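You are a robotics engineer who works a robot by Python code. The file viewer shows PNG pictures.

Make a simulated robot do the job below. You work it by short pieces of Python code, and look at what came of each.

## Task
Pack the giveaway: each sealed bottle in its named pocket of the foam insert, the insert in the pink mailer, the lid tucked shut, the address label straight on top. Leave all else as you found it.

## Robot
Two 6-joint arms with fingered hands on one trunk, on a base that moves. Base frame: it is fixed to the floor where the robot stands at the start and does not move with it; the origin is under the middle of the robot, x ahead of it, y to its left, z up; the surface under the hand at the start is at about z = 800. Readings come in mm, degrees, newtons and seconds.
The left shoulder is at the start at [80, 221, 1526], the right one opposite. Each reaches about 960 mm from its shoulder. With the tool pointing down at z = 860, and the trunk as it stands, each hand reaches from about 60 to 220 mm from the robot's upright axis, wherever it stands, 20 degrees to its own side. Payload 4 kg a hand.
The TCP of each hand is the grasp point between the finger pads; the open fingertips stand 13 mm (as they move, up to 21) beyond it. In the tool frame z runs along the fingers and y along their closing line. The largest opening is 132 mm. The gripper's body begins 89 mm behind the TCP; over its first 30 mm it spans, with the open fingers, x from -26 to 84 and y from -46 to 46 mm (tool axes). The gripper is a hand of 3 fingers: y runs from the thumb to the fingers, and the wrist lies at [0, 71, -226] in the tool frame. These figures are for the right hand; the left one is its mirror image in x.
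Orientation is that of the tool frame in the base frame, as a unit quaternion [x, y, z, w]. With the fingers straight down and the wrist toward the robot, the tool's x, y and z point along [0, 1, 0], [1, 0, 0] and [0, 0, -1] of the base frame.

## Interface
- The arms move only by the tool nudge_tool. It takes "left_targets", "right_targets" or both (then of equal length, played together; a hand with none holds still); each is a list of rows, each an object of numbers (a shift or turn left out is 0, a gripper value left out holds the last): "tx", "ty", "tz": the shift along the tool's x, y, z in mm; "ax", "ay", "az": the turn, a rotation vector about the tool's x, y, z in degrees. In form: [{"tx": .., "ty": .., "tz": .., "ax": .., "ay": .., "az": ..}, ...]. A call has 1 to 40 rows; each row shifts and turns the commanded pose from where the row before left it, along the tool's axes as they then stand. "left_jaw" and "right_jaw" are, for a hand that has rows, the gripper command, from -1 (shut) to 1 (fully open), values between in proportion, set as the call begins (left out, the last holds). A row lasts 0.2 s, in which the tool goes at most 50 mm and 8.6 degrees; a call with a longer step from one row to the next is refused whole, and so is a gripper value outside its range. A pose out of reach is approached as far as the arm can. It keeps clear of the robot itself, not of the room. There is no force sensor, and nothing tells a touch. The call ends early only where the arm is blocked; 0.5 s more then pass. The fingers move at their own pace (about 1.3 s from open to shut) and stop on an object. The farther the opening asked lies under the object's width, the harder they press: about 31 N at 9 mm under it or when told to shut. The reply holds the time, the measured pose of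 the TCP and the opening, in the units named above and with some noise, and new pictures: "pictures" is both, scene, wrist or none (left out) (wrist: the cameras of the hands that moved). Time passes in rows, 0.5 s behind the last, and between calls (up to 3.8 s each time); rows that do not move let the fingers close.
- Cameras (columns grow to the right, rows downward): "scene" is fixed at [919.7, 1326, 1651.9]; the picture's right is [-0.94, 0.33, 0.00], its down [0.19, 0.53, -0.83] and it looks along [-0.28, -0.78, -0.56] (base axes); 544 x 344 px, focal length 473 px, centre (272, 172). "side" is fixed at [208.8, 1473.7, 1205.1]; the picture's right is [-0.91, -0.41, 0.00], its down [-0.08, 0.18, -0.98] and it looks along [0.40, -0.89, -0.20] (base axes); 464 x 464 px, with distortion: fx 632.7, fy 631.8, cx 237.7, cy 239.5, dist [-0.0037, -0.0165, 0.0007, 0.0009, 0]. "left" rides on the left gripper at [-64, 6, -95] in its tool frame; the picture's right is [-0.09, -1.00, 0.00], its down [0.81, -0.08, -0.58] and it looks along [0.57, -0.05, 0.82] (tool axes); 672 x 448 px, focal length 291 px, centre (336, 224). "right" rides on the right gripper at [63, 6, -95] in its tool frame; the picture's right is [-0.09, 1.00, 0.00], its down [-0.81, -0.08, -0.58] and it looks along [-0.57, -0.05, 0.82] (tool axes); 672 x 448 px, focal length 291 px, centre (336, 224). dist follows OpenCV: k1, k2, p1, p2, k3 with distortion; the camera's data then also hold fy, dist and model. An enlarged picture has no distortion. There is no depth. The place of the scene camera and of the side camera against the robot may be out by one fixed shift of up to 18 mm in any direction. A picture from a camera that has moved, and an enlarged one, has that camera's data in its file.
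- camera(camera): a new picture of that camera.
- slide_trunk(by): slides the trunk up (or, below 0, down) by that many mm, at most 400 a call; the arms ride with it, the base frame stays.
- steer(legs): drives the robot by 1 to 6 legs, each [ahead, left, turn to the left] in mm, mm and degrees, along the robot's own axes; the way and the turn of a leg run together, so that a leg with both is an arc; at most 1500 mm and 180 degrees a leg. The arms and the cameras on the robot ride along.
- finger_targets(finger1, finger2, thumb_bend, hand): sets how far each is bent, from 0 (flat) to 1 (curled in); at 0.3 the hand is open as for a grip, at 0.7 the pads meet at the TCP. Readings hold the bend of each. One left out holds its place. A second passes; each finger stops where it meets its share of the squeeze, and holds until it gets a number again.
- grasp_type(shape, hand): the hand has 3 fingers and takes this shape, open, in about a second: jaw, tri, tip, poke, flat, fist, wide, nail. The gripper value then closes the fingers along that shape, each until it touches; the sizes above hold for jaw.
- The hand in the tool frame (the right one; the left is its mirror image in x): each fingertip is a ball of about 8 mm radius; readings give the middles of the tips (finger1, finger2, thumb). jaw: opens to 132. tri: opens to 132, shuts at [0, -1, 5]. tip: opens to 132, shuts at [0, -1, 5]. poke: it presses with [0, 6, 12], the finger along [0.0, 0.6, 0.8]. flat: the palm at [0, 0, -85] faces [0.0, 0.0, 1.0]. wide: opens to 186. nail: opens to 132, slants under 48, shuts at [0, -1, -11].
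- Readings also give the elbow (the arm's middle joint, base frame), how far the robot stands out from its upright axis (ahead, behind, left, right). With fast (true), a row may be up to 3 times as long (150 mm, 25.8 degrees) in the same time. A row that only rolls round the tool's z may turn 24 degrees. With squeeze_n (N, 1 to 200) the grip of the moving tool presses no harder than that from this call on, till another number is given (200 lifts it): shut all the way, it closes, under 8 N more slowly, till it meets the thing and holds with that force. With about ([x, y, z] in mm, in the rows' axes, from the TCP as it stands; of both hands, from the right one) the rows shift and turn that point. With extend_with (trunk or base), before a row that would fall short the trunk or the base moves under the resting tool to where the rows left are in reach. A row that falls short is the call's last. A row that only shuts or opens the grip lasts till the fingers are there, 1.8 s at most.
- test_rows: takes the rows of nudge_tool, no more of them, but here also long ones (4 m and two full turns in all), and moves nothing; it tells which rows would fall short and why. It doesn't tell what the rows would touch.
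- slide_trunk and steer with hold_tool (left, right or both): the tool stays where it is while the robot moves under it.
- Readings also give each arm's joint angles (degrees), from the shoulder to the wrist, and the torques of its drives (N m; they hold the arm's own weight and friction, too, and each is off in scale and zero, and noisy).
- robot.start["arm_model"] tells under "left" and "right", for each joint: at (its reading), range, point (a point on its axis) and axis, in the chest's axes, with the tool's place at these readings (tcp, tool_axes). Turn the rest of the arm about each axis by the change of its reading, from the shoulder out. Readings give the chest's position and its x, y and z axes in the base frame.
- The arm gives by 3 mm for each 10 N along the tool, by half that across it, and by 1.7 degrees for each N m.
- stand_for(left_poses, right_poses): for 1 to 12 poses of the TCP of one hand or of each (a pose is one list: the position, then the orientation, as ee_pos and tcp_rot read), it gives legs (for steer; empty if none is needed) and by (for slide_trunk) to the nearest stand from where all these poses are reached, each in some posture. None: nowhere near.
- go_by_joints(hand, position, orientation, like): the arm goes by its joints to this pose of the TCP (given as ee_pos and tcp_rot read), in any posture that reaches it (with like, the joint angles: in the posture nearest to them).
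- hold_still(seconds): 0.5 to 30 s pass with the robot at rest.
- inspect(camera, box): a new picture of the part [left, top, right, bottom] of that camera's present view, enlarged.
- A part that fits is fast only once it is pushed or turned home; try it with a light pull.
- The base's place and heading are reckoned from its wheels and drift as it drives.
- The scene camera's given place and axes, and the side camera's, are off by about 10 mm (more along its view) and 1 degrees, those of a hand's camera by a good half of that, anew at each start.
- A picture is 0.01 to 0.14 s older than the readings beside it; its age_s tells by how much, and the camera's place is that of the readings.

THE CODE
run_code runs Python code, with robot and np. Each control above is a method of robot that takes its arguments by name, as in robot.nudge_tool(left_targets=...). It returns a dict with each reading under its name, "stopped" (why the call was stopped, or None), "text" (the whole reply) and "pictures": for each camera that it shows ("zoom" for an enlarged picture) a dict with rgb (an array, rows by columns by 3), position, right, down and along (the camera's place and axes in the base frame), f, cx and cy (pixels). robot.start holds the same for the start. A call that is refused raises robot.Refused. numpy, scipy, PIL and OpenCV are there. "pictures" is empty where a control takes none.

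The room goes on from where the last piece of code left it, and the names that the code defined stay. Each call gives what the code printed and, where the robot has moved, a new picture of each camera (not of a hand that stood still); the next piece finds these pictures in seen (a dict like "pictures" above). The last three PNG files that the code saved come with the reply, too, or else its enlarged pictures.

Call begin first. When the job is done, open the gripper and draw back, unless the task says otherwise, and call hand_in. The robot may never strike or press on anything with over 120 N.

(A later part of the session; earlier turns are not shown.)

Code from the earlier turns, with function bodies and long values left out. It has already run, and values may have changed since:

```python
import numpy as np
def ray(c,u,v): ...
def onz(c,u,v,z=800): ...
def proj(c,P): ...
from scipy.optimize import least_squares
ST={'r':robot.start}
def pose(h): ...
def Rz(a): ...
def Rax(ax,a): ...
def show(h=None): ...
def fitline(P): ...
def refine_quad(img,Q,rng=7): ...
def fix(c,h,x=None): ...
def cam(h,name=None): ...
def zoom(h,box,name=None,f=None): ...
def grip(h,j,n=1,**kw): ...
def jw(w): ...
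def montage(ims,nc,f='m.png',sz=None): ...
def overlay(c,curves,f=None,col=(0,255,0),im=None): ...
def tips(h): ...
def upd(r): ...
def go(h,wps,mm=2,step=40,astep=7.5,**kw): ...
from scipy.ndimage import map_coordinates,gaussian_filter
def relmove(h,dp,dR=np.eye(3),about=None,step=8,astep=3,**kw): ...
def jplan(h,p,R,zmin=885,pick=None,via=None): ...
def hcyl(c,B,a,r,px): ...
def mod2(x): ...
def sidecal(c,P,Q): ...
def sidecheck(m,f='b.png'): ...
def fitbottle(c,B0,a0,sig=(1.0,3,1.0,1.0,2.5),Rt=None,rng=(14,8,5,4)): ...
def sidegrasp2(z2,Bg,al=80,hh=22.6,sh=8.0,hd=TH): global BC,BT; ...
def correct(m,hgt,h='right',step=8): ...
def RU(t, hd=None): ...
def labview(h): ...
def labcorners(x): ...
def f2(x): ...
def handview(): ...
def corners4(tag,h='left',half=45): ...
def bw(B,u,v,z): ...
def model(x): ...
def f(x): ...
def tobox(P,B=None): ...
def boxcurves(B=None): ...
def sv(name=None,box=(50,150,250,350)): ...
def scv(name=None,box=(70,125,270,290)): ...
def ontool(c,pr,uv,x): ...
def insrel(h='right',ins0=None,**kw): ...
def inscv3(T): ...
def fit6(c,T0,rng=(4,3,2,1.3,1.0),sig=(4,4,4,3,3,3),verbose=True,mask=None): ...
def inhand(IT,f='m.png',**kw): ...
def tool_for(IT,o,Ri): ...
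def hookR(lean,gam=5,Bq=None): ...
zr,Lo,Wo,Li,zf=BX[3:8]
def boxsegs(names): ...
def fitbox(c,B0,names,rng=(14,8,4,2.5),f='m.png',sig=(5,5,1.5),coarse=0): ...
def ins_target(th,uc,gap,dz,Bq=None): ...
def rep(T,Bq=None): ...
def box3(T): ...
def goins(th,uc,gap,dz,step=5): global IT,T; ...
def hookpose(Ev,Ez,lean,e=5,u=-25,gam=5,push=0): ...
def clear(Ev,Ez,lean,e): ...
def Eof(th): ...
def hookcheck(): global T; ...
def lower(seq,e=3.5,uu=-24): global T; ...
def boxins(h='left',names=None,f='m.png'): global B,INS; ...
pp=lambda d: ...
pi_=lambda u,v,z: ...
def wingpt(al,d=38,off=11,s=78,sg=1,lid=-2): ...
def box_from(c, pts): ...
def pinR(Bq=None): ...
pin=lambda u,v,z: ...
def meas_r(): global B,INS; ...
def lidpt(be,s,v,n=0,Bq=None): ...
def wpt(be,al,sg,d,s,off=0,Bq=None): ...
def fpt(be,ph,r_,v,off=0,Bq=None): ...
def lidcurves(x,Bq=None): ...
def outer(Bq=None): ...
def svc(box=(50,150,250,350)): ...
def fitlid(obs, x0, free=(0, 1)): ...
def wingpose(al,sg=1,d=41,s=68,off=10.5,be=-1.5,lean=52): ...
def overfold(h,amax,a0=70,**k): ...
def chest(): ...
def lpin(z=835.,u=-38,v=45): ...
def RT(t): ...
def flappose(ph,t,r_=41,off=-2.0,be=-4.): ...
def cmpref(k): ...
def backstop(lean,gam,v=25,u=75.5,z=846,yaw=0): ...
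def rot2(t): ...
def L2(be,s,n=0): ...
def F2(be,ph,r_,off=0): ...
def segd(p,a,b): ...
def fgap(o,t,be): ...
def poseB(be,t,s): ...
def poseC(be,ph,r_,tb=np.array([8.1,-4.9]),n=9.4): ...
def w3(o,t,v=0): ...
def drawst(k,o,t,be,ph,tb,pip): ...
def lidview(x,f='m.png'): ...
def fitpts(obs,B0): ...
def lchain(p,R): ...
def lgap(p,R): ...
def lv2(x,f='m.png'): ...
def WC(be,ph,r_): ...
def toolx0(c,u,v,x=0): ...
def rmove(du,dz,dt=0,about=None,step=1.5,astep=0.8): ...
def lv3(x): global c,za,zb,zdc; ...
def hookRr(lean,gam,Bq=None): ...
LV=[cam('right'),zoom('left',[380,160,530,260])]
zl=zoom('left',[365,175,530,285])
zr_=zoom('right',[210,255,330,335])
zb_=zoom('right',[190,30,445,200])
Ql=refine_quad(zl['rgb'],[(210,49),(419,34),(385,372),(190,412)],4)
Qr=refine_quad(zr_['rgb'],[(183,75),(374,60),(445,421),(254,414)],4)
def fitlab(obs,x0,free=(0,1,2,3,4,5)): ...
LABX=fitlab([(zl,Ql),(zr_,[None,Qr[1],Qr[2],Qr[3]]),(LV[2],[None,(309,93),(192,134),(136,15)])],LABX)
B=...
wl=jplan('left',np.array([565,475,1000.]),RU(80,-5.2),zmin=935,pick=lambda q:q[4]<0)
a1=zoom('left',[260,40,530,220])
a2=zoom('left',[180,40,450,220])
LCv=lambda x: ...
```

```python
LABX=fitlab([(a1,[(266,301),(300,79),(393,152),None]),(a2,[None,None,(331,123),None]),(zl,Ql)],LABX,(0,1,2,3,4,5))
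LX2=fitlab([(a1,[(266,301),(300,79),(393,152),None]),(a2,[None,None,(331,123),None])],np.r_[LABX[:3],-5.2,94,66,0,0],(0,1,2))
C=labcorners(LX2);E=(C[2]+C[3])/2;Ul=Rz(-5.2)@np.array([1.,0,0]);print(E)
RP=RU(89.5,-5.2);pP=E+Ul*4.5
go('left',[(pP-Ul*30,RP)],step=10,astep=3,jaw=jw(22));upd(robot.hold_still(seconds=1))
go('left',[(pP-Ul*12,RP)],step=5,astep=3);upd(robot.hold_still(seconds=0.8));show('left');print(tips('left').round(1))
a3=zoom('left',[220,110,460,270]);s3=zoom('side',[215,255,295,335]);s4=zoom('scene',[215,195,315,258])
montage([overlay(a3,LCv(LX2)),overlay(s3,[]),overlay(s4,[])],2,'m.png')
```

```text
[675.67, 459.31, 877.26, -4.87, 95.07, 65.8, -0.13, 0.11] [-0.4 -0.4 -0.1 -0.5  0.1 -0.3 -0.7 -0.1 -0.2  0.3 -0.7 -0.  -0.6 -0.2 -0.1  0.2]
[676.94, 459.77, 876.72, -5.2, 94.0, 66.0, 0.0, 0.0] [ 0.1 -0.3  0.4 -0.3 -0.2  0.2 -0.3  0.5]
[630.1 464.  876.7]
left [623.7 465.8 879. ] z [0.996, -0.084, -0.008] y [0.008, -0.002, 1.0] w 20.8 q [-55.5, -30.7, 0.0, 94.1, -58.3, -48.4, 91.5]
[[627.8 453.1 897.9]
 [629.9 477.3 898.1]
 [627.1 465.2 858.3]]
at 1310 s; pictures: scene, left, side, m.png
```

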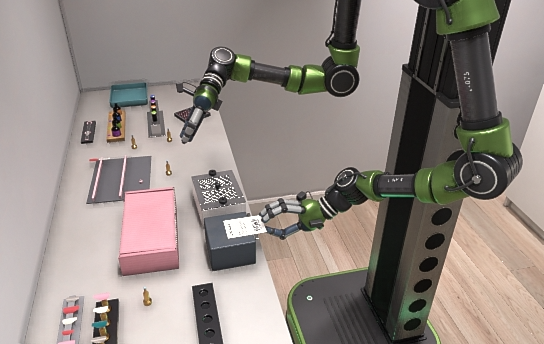

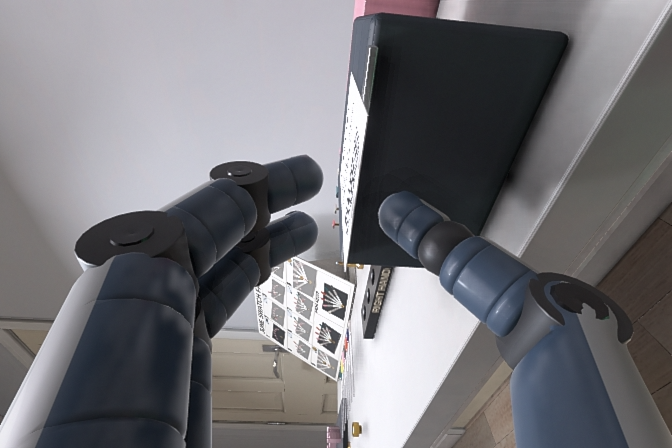

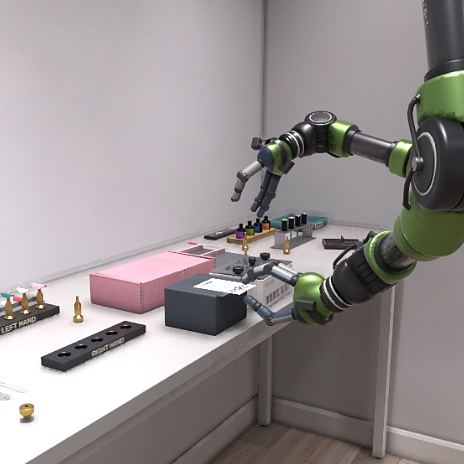

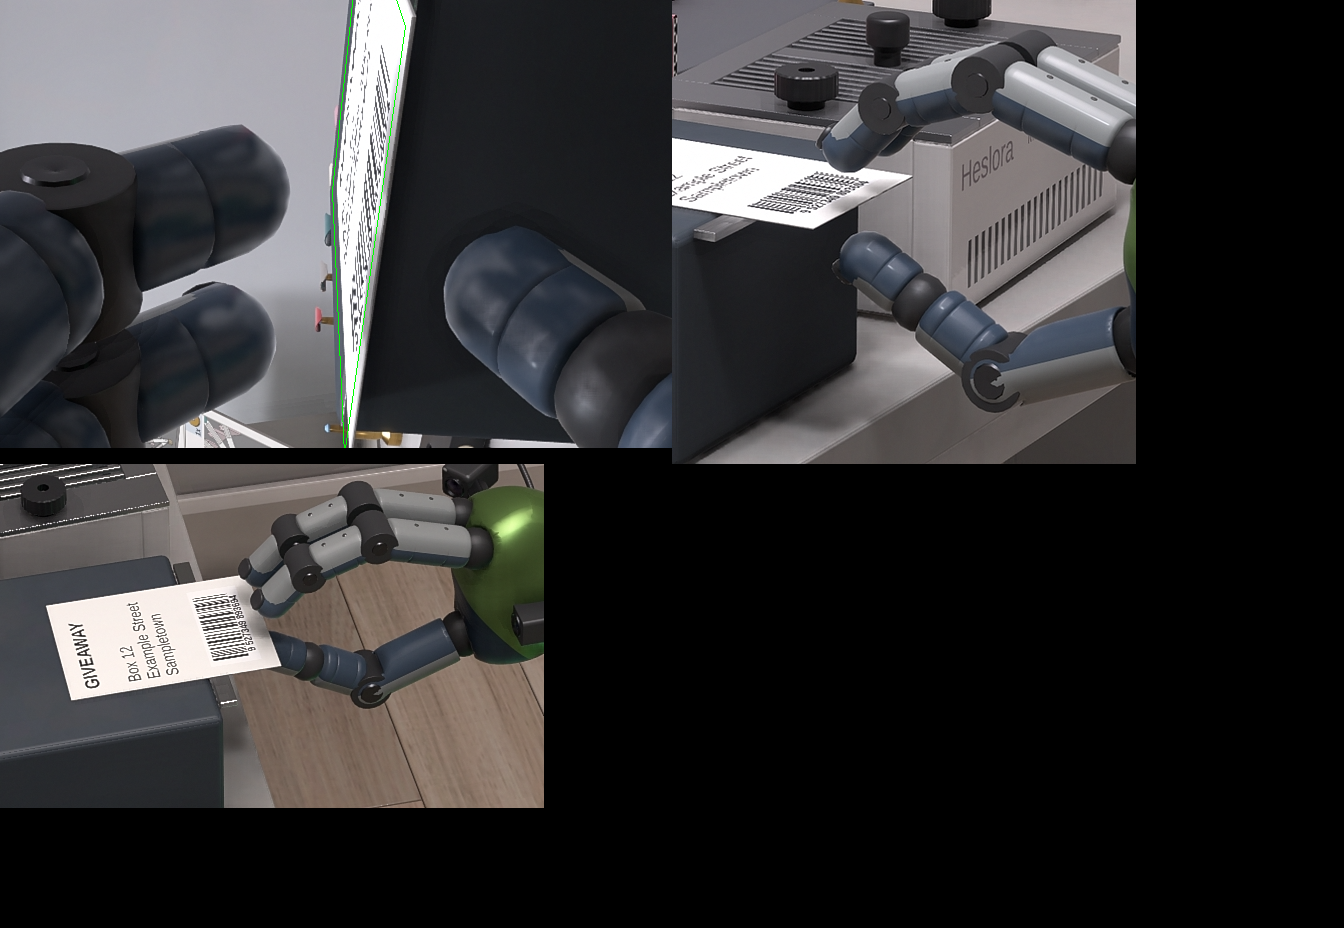

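```python
ps=[]
for i in range(4):upd(robot.hold_still(seconds=0.5));ps.append(pose('left')[0])
pm=np.mean(ps,0);print(pm,pP)
relmove('left',pP-pm+[0,0,0.3],step=3);upd(robot.hold_still(seconds=0.6));show('left')
a3=zoom('left',[220,110,460,270]);s3=zoom('side',[215,255,295,335])
montage([overlay(a3,LCv(LX2)),overlay(s3,[])],2,'m.png')
```

```text
[623.7 465.8 879. ] [634.6 463.6 876.7]
left [633.9 462.4 874.6] z [0.997, -0.083, -0.009] y [0.009, -0.003, 1.0] w 20.8 q [-52.1, -29.4, 0.0, 93.0, -58.3, -45.9, 89.2]
at 1314 s; pictures: scene, left, side, m.png
```

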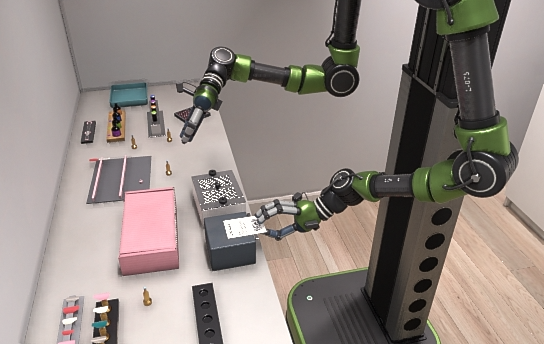

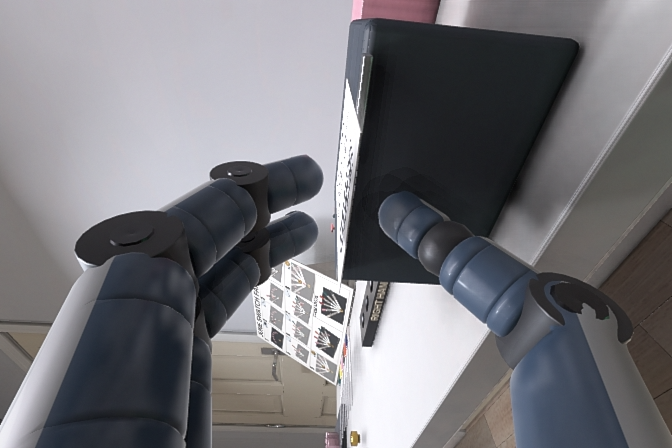

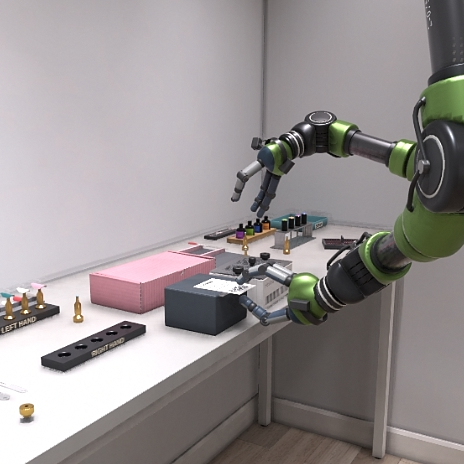

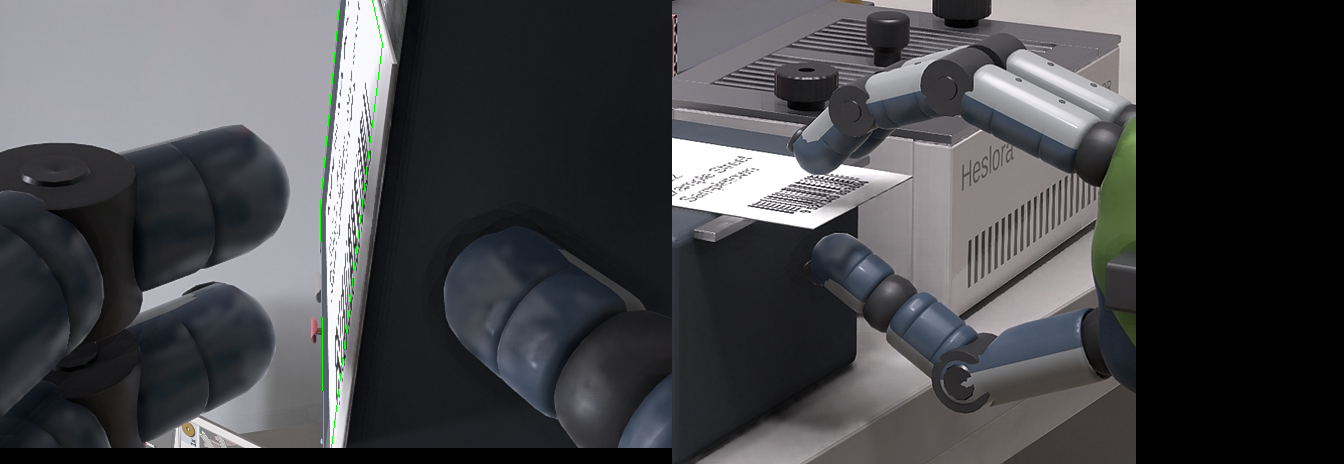

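```python
p,R=pose('left')
def toolpl(c,u,v,k,val,h='left'):
    p,R=pose(h);o,d=ray(c,u,v);o=R.T@(o-p);d=R.T@d;return o+d*(val-o[k])/d[k]
im=np.asarray(a3['rgb'],float).mean(2)
for v in (70,150,250,350,420):
    row=im[v,300:420];j=np.where(row>235)[0].max()+300;print(v,j,toolpl(a3,j,v,2,-4.5).round(1))
print(toolpl(a3,384,45,2,-4.5).round(1))
```

```text
70 376 [-29.3   2.6  -4.5]
150 361 [-20.7   3.1  -4.5]
250 350 [-8.5  3.  -4.5]
350 342 [ 5.8  2.4 -4.5]
420 337 [17.4  1.9 -4.5]
[-31.8   2.1  -4.5]
at 1314 s; pictures: none, as the robot has not moved
```

```python
relmove('left',np.array([0,0,2.4]),step=2);upd(robot.hold_still(seconds=0.6))
a3=zoom('left',[220,110,460,270]);im=np.asarray(a3['rgb'],float).mean(2)
for v in (150,250,350):
    row=im[v,300:420];j=np.where(row>235)[0].max()+300;print(v,j,toolpl(a3,j,v,2,-4.5).round(1))
grip('left',jw(8),3,squeeze_n=7)
grip('left',-1,6,squeeze_n=7);upd(robot.hold_still(seconds=1));show('left');print(ST['r']['left_fingertips'])
a4=zoom('left',[220,110,460,270]);s3=zoom('side',[190,255,280,335]);s4=zoom('scene',[215,195,315,258])
montage([overlay(a4,LCv(LX2)),overlay(s3,[]),overlay(s4,[])],2,'m.png')
```

```text
150 382 [-23.5   1.3  -4.5]
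250 370 [-11.3   1.1  -4.5]
350 362 [ 2.9  0.4 -4.5]
left [633.5 461.4 877.7] z [0.996, -0.085, -0.009] y [0.009, -0.003, 1.0] w 0.1 q [-52.4, -29.6, 0.0, 93.7, -57.9, -46.3, 88.9]
[[-11.6, 5.8, 4.6], [12.3, 6.5, 5.1], [-0.5, -6.7, 3.7]]
at 1319 s; pictures: scene, left, side, m.png
```

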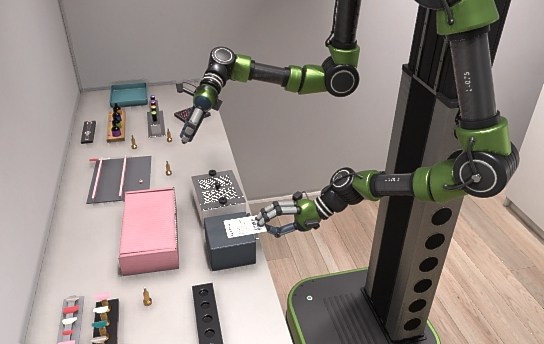

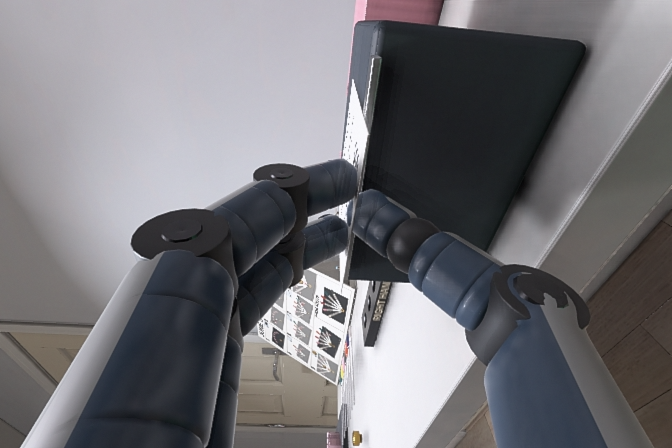

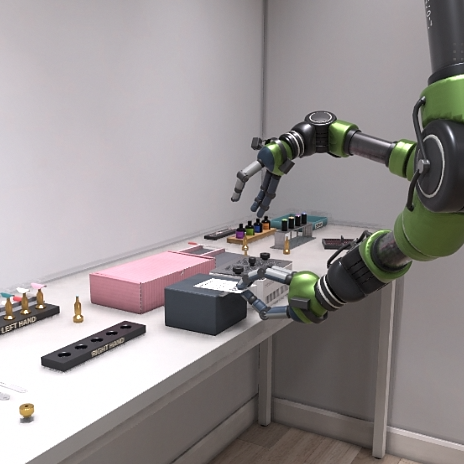

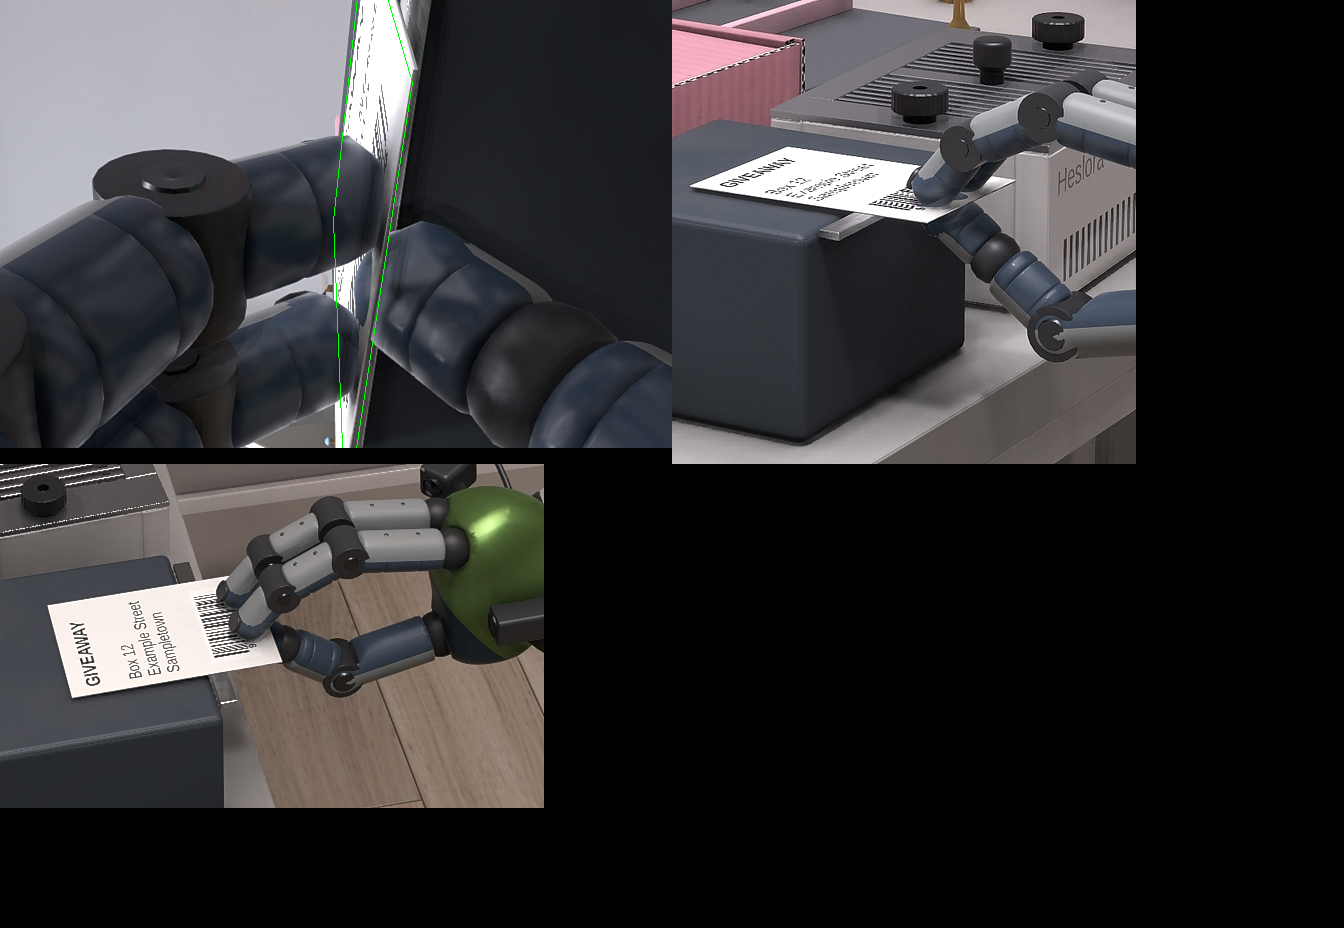

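```python
relmove('left',-Ul*6+np.array([0,0,4]),step=1.5);relmove('left',-Ul*8+np.array([0,0,12]),step=3);upd(robot.hold_still(seconds=1));show('left');print(ST['r']['left_fingertips'])
a4=zoom('left',[220,50,490,230]);s3=zoom('side',[190,245,280,335]);s4=zoom('scene',[215,195,315,258])
montage([overlay(a4,[]),overlay(s3,[]),overlay(s4,[])],2,'m.png')
```

```text
left [620.2 463.9 893.2] z [0.996, -0.084, -0.008] y [0.008, -0.002, 1.0] w 0.1 q [-56.9, -32.0, 0.0, 97.9, -56.5, -50.8, 89.7]
[[-11.6, 5.8, 4.6], [12.3, 6.5, 5.1], [-0.5, -6.7, 3.7]]
at 1323 s; pictures: scene, left, side, m.png
```

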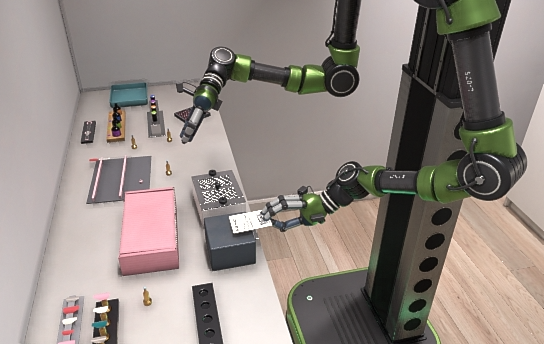

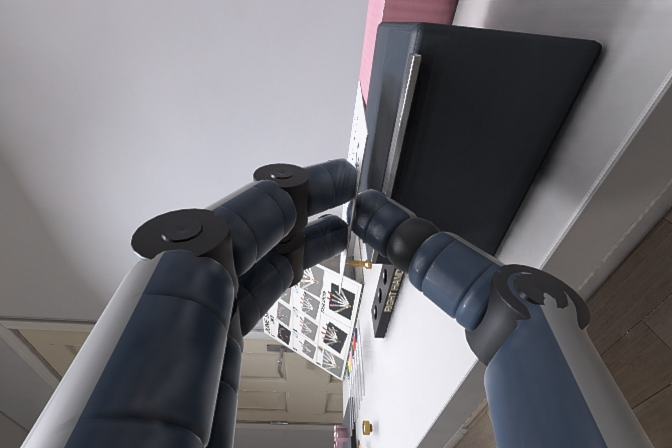

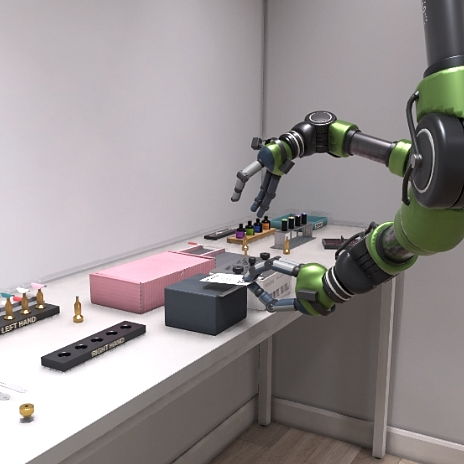

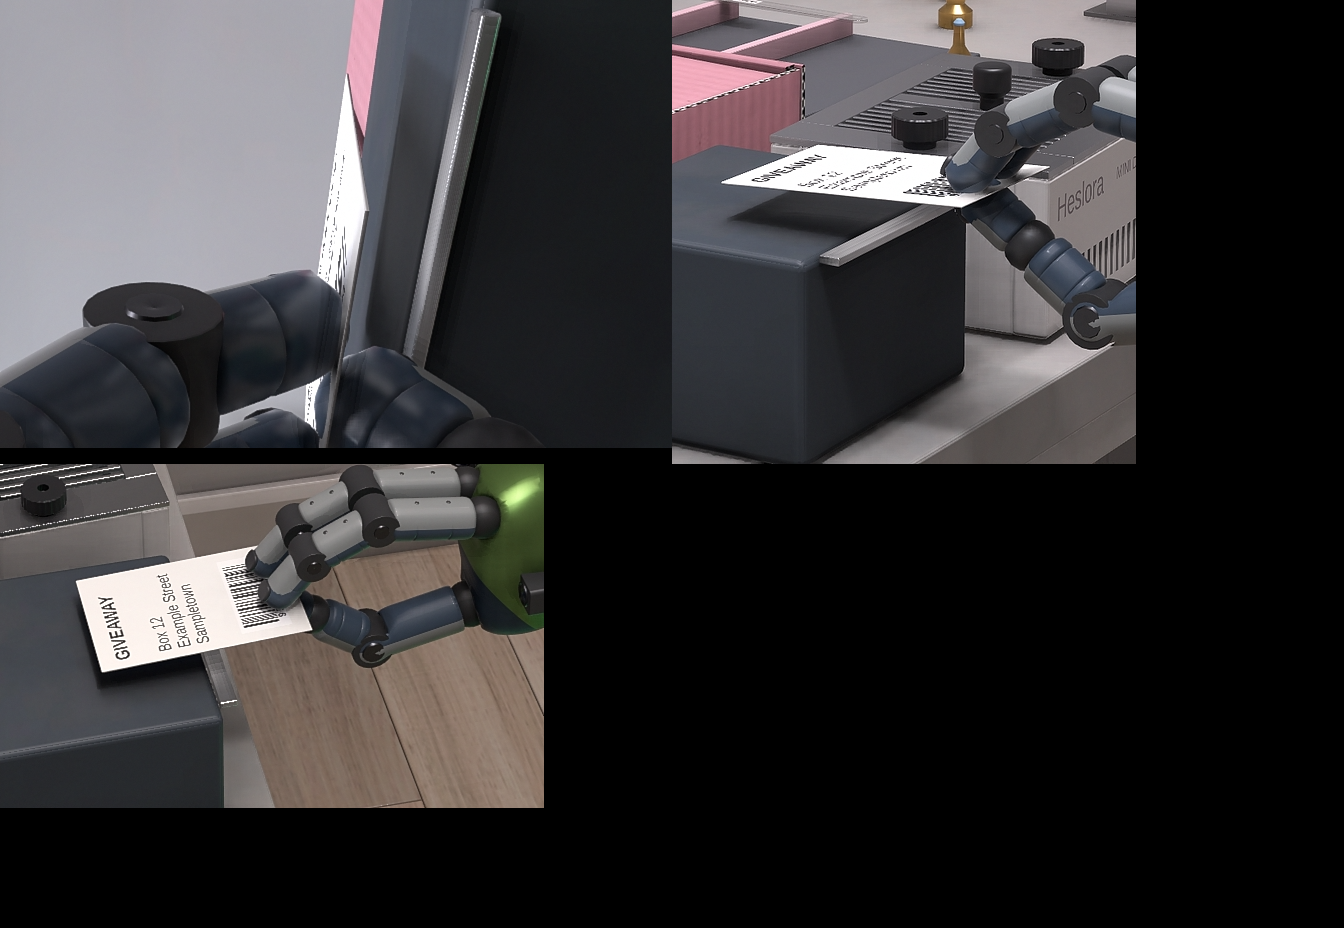

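```python
Ub=Rz(B[2])@np.array([1.,0,0]);Vb=Rz(B[2])@np.array([0,1.,0])
upd(robot.finger_targets(finger1=0.3,finger2=0.3,thumb_bend=0.70,hand='right'))
go('right',[(bw(B,0,-130,985),hookRr(25,25))],step=25,astep=4)
p,R=pose('left')
go('left',[(p+[0,0,40],R),(p+[20,0,80],RU(80,-6)),(bw(B,-120,50,975),RU(72,B[2])),(bw(B,-40,0,950),RU(68,B[2]))],step=12,astep=2.5)
upd(robot.hold_still(seconds=1));show();print(ST['r']['right_fingertips'])
```

```text
left [856.2 343.5 950.4] z [0.916, -0.143, -0.375] y [0.372, -0.05, 0.927] w 0.1 q [-27.8, 3.9, 0.0, 91.4, -12.0, -69.8, 26.8]
right [876.  208.8 985.6] z [0.476, 0.313, -0.822] y [-0.137, -0.896, -0.421] w 69.2 q [4.3, 14.3, 0.0, 85.0, 65.5, -76.1, 81.4]
[[11.9, 72.9, 5.1], [-13.2, 74.0, 4.9], [0.1, -9.1, 4.2]]
at 1333 s; pictures: scene, right, left, side
```

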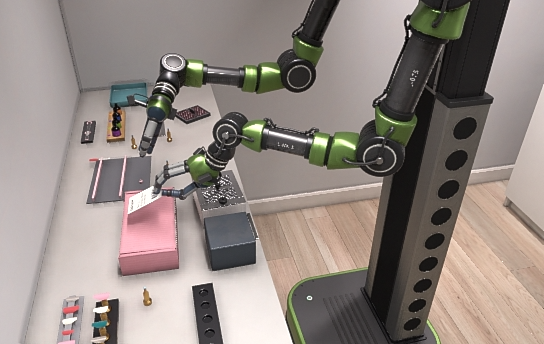

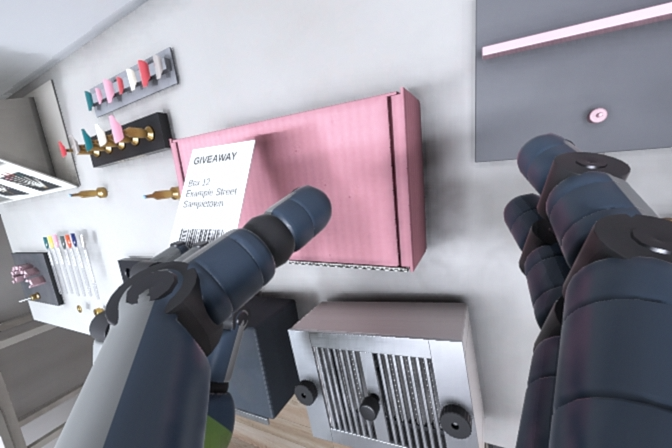

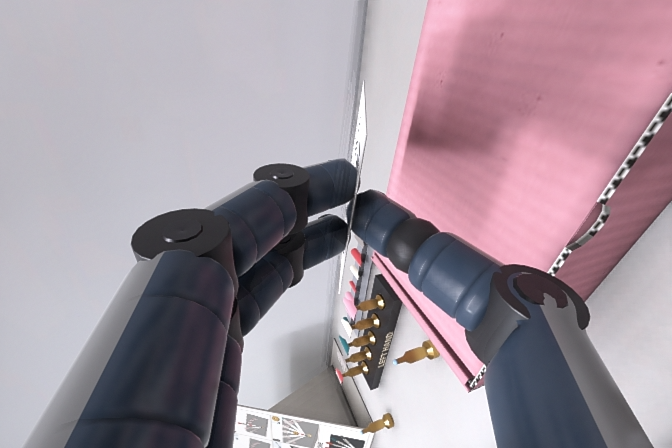

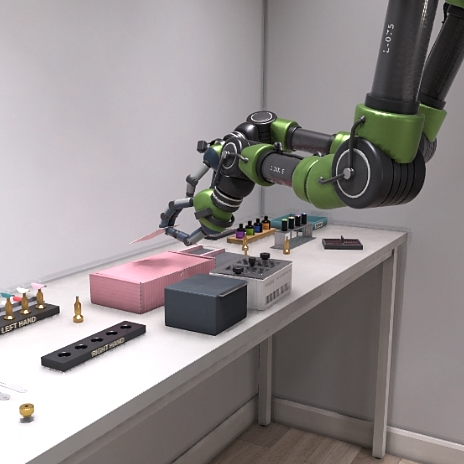

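```python
go('left',[(bw(B,-34,0,921),RU(68,B[2]))],step=6,astep=2.5)
go('right',[(bw(B,-5,-95,975),hookRr(20,20))],step=15,astep=3)
upd(robot.hold_still(seconds=1));c=cam('right');zR=zoom('right',[130,60,490,300]);zS=zoom('scene',[100,170,220,280]);zL=zoom('left',[290,60,450,290])
montage([overlay(zR,[]),overlay(zS,[]),overlay(zL,[])],2,'m.png')
```

```text
at 1337 s; pictures: scene, right, left, side, m.png
```

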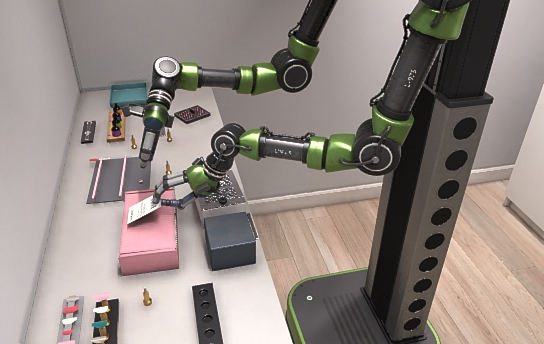

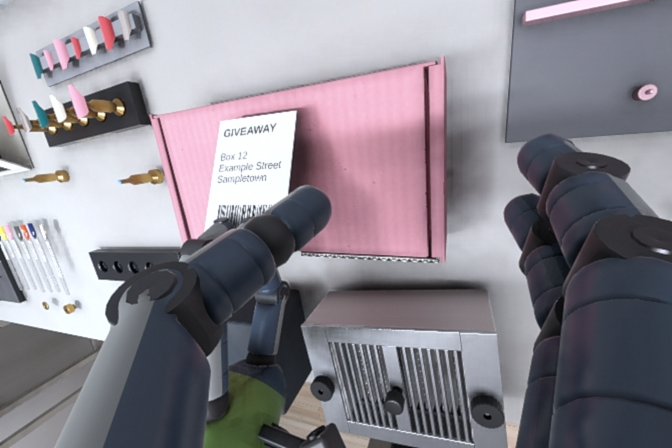

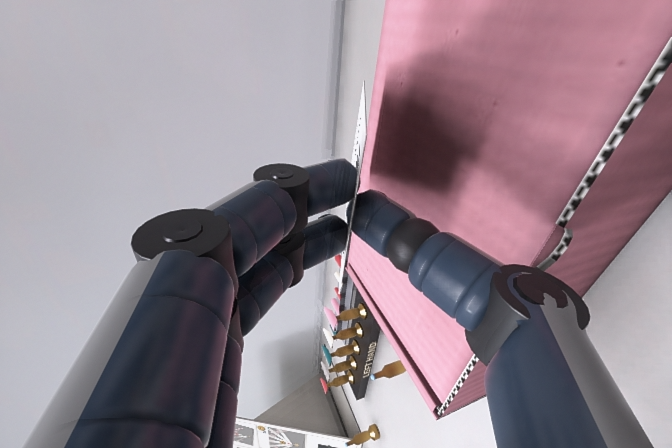

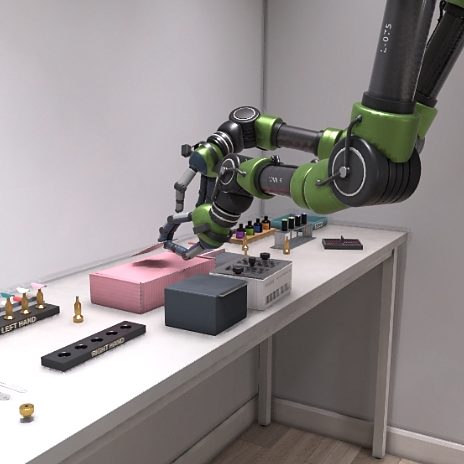

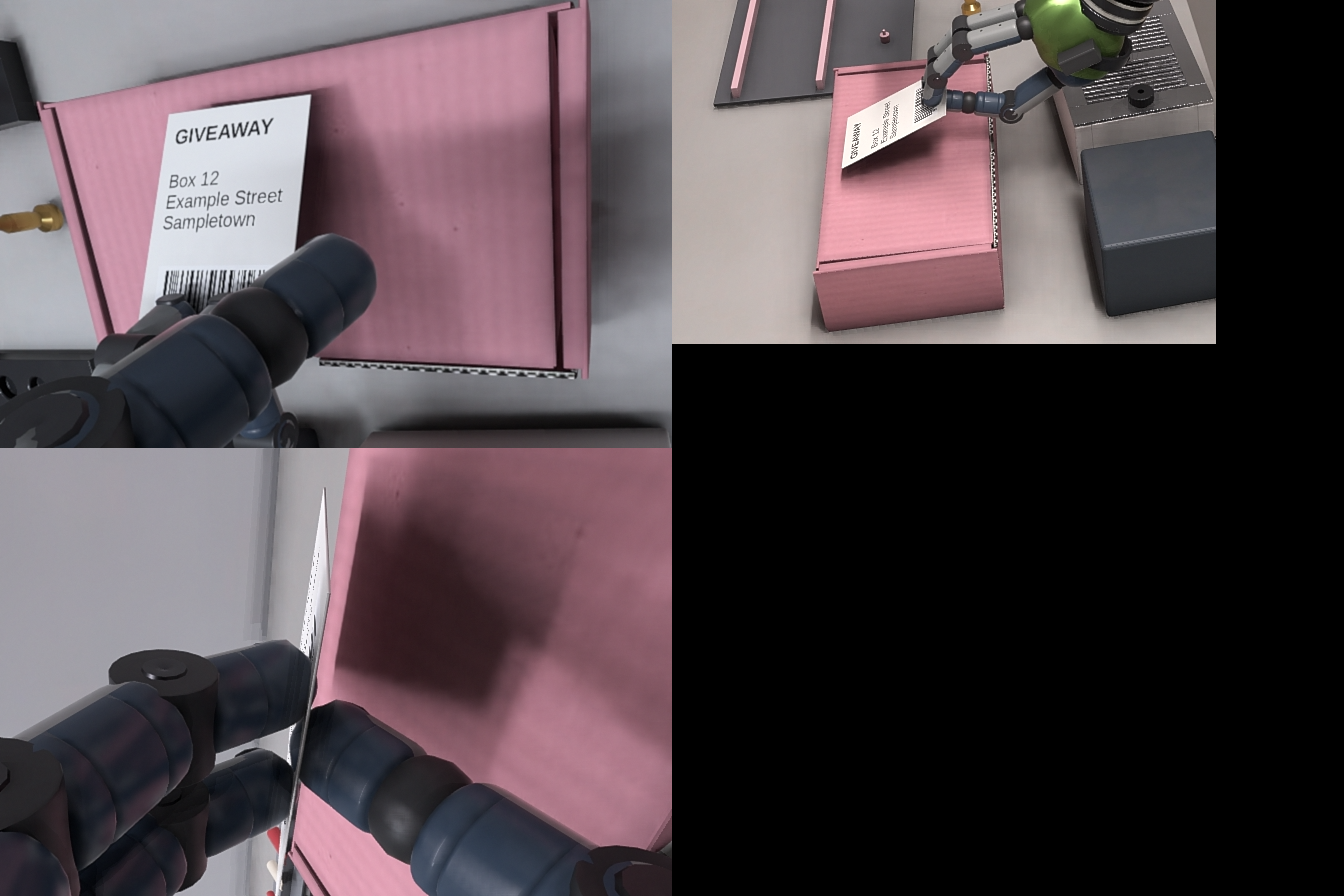

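```python
def edgeline(img,a,b,rng=4,sign=None,n=40,ch=None):
    im=gaussian_filter(np.asarray(img,float),(0.7,0.7,0));a=np.array(a,float);b=np.array(b,float);t=(b-a)/np.linalg.norm(b-a);nn=np.array([t[1],-t[0]]);pts=[]
    for s in np.linspace(0,1,n):
        p=a+(b-a)*s;ds=np.arange(-rng,rng+.01,.25);xy=p+ds[:,None]*nn
        pr=np.stack([map_coordinates(im[...,k],[xy[:,1],xy[:,0]],order=1,mode='nearest') for k in range(3)],1)
        g=np.linalg.norm(np.gradient(pr,axis=0),axis=1);j=int(np.argmax(g));lo,hi=max(0,j-4),min(len(g),j+5);w=np.clip(g[lo:hi]-g[j]*.5,0,None)
        if w.sum()>0:pts.append(p+nn*(ds[lo:hi]@w/w.sum()))
    pts=np.array(pts);nrm,d=fitline(pts)[:2];return [q-nrm*(q@nrm-d) for q in (a,b)]
zR=zoom('right',[120,45,480,285])
overlay(zR,outer()[:1],'a.png')
zS=zoom('scene',[110,182,190,236]);overlay(zS,[],'b.png')
```

```text
at 1337 s; pictures: a.png, b.png
```

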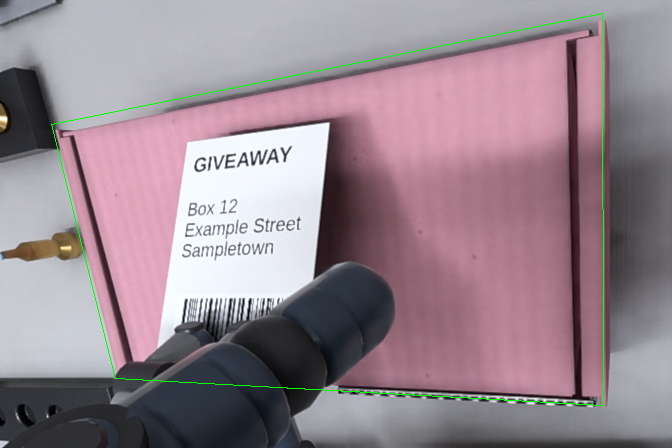

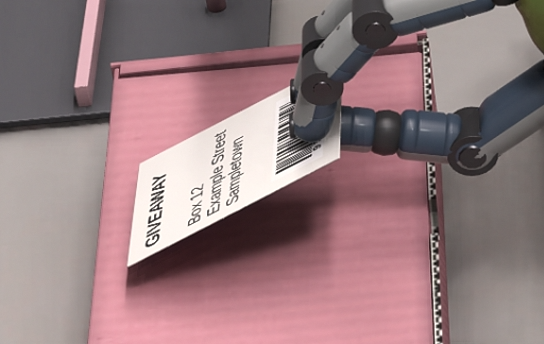

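```python
def lres(c,P1,P2,qs):
    p1,p2=proj(c,P1),proj(c,P2);t=(p2-p1)/np.linalg.norm(p2-p1);s=c['f']/(((P1+P2)/2-c['position'])@c['along'])
    return [((np.array(q)-p1)@[-t[1],t[0]])/s for q in qs]
def pres(c,P,q):return list((proj(c,P)-np.array(q))/(c['f']/((P-c['position'])@c['along'])))
im=zR['rgb']
eb=edgeline(im,(90,128),(560,36),5);er=edgeline(im,(567,60),(571,380),3);el=edgeline(im,(78,146),(128,350),2.5);ef=[(345,390),(590,403.5)]
print(np.round([eb,er,el],1).tolist())
def fB(x):
    hw,hl=x[3:5];W=lambda u,v,z=863.8:bw(x,u,v,z)
    return lres(zR,W(hw,100),W(hw,-100),eb)+lres(zR,W(60,-hl),W(-60,-hl),er)+lres(zR,W(60,hl),W(-60,hl),el)+lres(zR,W(-hw+1,100),W(-hw+1,-100),ef)
o=least_squares(fB,np.r_[B,66,116]);print(o.x.round(2).tolist(),np.round(o.fun,1));Bn=o.x[:3]
zW=zoom('scene',[100,170,220,280])
ob=[((66,Lo/2,zr),(141,272)),((-66,Lo/2,zr),(326,251)),((66,-Lo/2,zr),(162,68)),((-66,-Lo/2,zr),(314,55)),((-66,Lo/2,800.5),(332,307)),((66,Lo/2,800.5),(154,332))]
o=least_squares(lambda x:np.r_[np.concatenate([proj(fix(zW,None,x),bw(Bn,*P))-q for P,q in ob]),x[:3]/10,x[3:]/1.],np.zeros(6));XC=o.x;print(XC.round(2),o.fun.round(1))
zSc=fix(zS,None,XC)
lt=edgeline(im,(195,141),(322,124),3);ll=edgeline(im,(186,152),(164,325),3);lr=edgeline(im,(329,132),(316,265),3)
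def fL(y):
    x=np.array([y[0],y[1],y[2],y[3],95,66,y[4],y[5]]);C=labcorners(x)
    return lres(zR,C[0],C[1],lt)+lres(zR,C[0],C[3],ll)+lres(zR,C[1],C[2],lr)+[0.5*r for r in pres(zSc,C[0],(128,266))+pres(zSc,C[1],(141,163))+pres(zSc,C[3],(341,157))+lres(zSc,C[1],C[2],[(288,87)])]
o=least_squares(fL,np.r_[bw(B,5,0,900),B[2],28,0]);y=o.x;LH=np.array([y[0],y[1],y[2],y[3],95,66,y[4],y[5]]);print(y.round(2).tolist(),np.round(o.fun,1))
print('label yaw - box yaw',round(y[3]-Bn[2],2),'corners in box',np.round([tobox(P,Bn) for P in labcorners(LH)],1))
p,R=pose('left');print('in tool',np.round([R.T@(P-p) for P in labcorners(LH)],1))
```

```text
[[[89.8, 126.8], [559.8, 35.1]], [[566.3, 60.0], [573.6, 379.9]], [[76.3, 146.5], [130.1, 349.4]]]
[894.79, 335.62, -8.48, 65.58, 115.78] [-0.3  0.2  0.1 -0.1  1.  -1.1 -0.3  0.2]
[-11.7   6.2   9.1   0.1   0.8  -0.7] [ 1.2 -0.7 -2.4 -1.6 -0.2  0.5  0.3 -1.4 -0.7  2.9  1.7  0.4 -1.2  0.6  0.9  0.1  0.9 -0.7]
[900.58, 334.45, 901.78, -8.82, 25.81, 1.2] [-0.3 -0.3  0.  -0.  -0.1  0.1 -0.4 -0.2 -0.7  0.  -0.2  0.1  0. ]
label yaw - box yaw -0.34 corners in box [[ 49.2  32.4 881.7]
 [ 48.2 -33.5 880.5]
 [-37.4 -33.  921.8]
 [-36.4  32.9 923.1]]
in tool [[ 32.8  -3.7  89. ]
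 [-33.2  -5.   88.7]
 [-33.    1.4  -6.1]
 [ 33.    2.7  -5.8]]
at 1337 s; pictures: 2298_zoom.png
```

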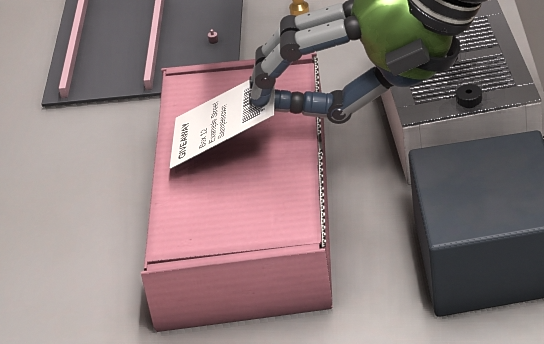

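```python
B=Bn.copy();Ub=Rz(B[2])@np.array([1.,0,0]);Vb=Rz(B[2])@np.array([0,1.,0])
relmove('left',np.array([0,0,-13.]),Rz(0.3),step=2.5)
def labview():
    upd(robot.hold_still(seconds=0.6));global zR,zS,zL,zD
    zR=zoom('right',[120,45,480,285]);zS=fix(zoom('scene',[110,182,190,236]),None,XC);zD=zoom('side',[115,215,215,315]);zL=cam('left')
    montage([overlay(zR,[]),overlay(zS,[]),overlay(zD,[]),overlay(zL,[])],2,'m.png');print(tobox(pose('left')[0],B).round(1),[tobox(t,B).round(1).tolist() for t in tips('left')])
labview()
```

```text
[-31.2   1.8 909.3] [[-24.8, -9.8, 912.9], [-24.0, 14.1, 913.5], [-30.3, 1.3, 901.7]]
at 1339 s; pictures: scene, left, side, m.png
```

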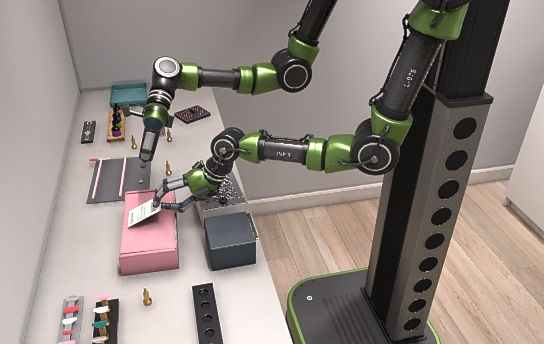

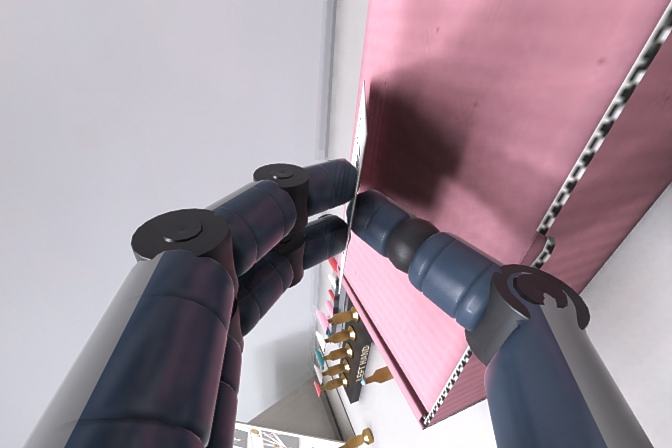

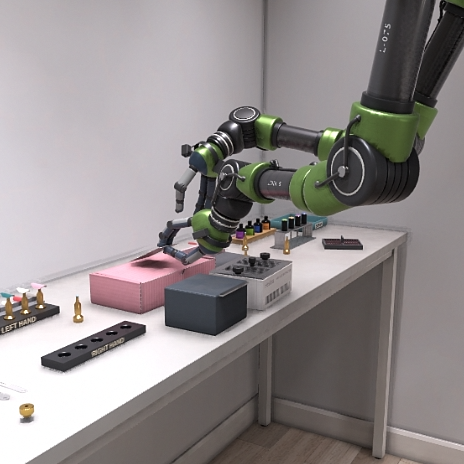

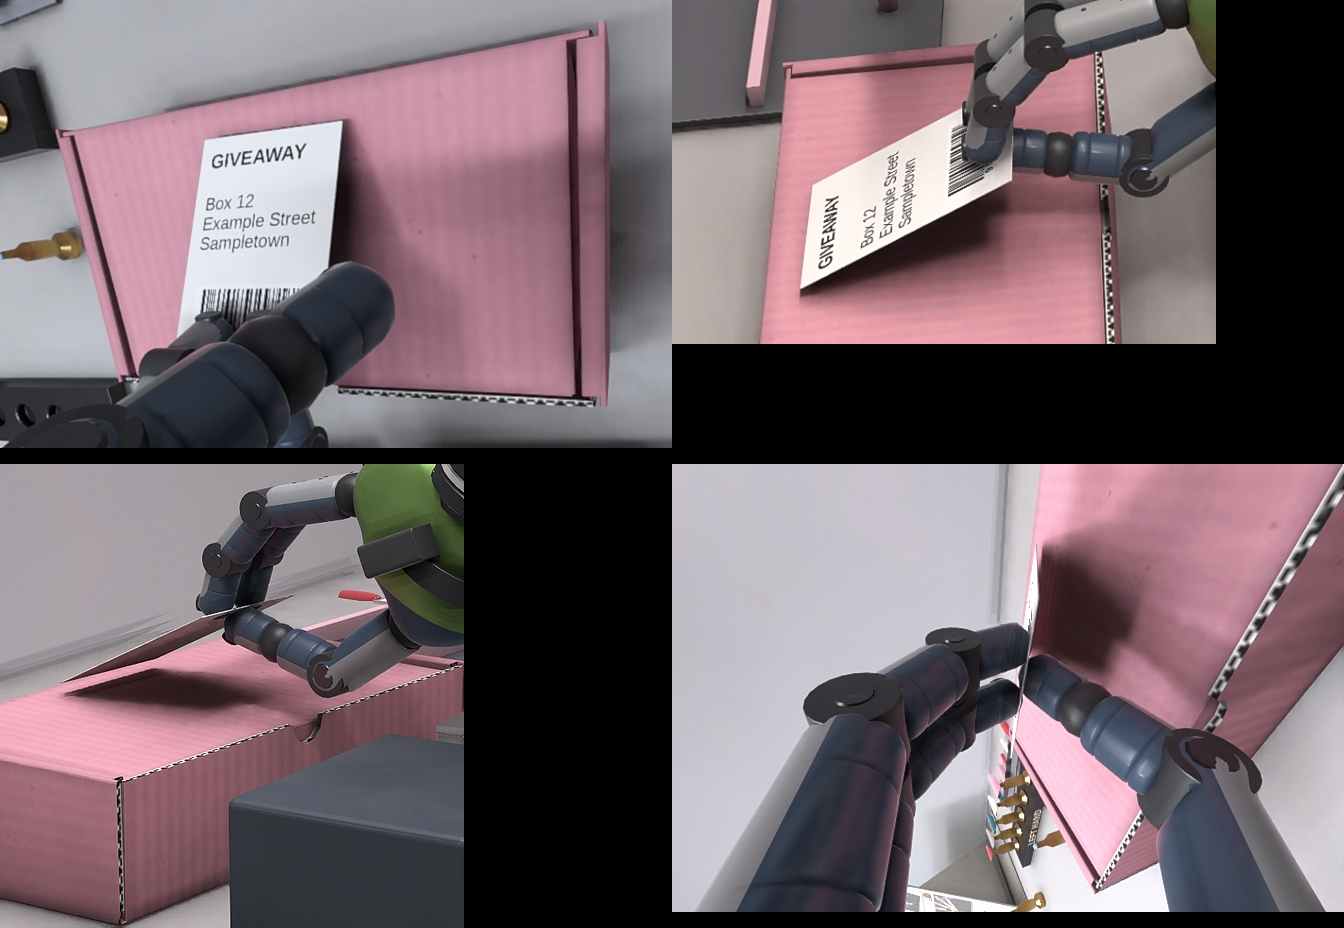

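```python
relmove('left',np.array([0,0,-5.]),step=1.5)
p,R=pose('left');pin=p+R@np.array([0,0,4.5])
relmove('left',np.array([0,0,-8.])-Ub*3.3,Rax(Vb,5),about=pin,step=1.2,astep=0.8)
labview()
```

```text
[-34.4   3.  894.4] [[-27.7, -8.6, 897.5], [-26.9, 15.3, 897.9], [-33.3, 2.7, 886.5]]
at 1343 s; pictures: scene, left, side, m.png
```

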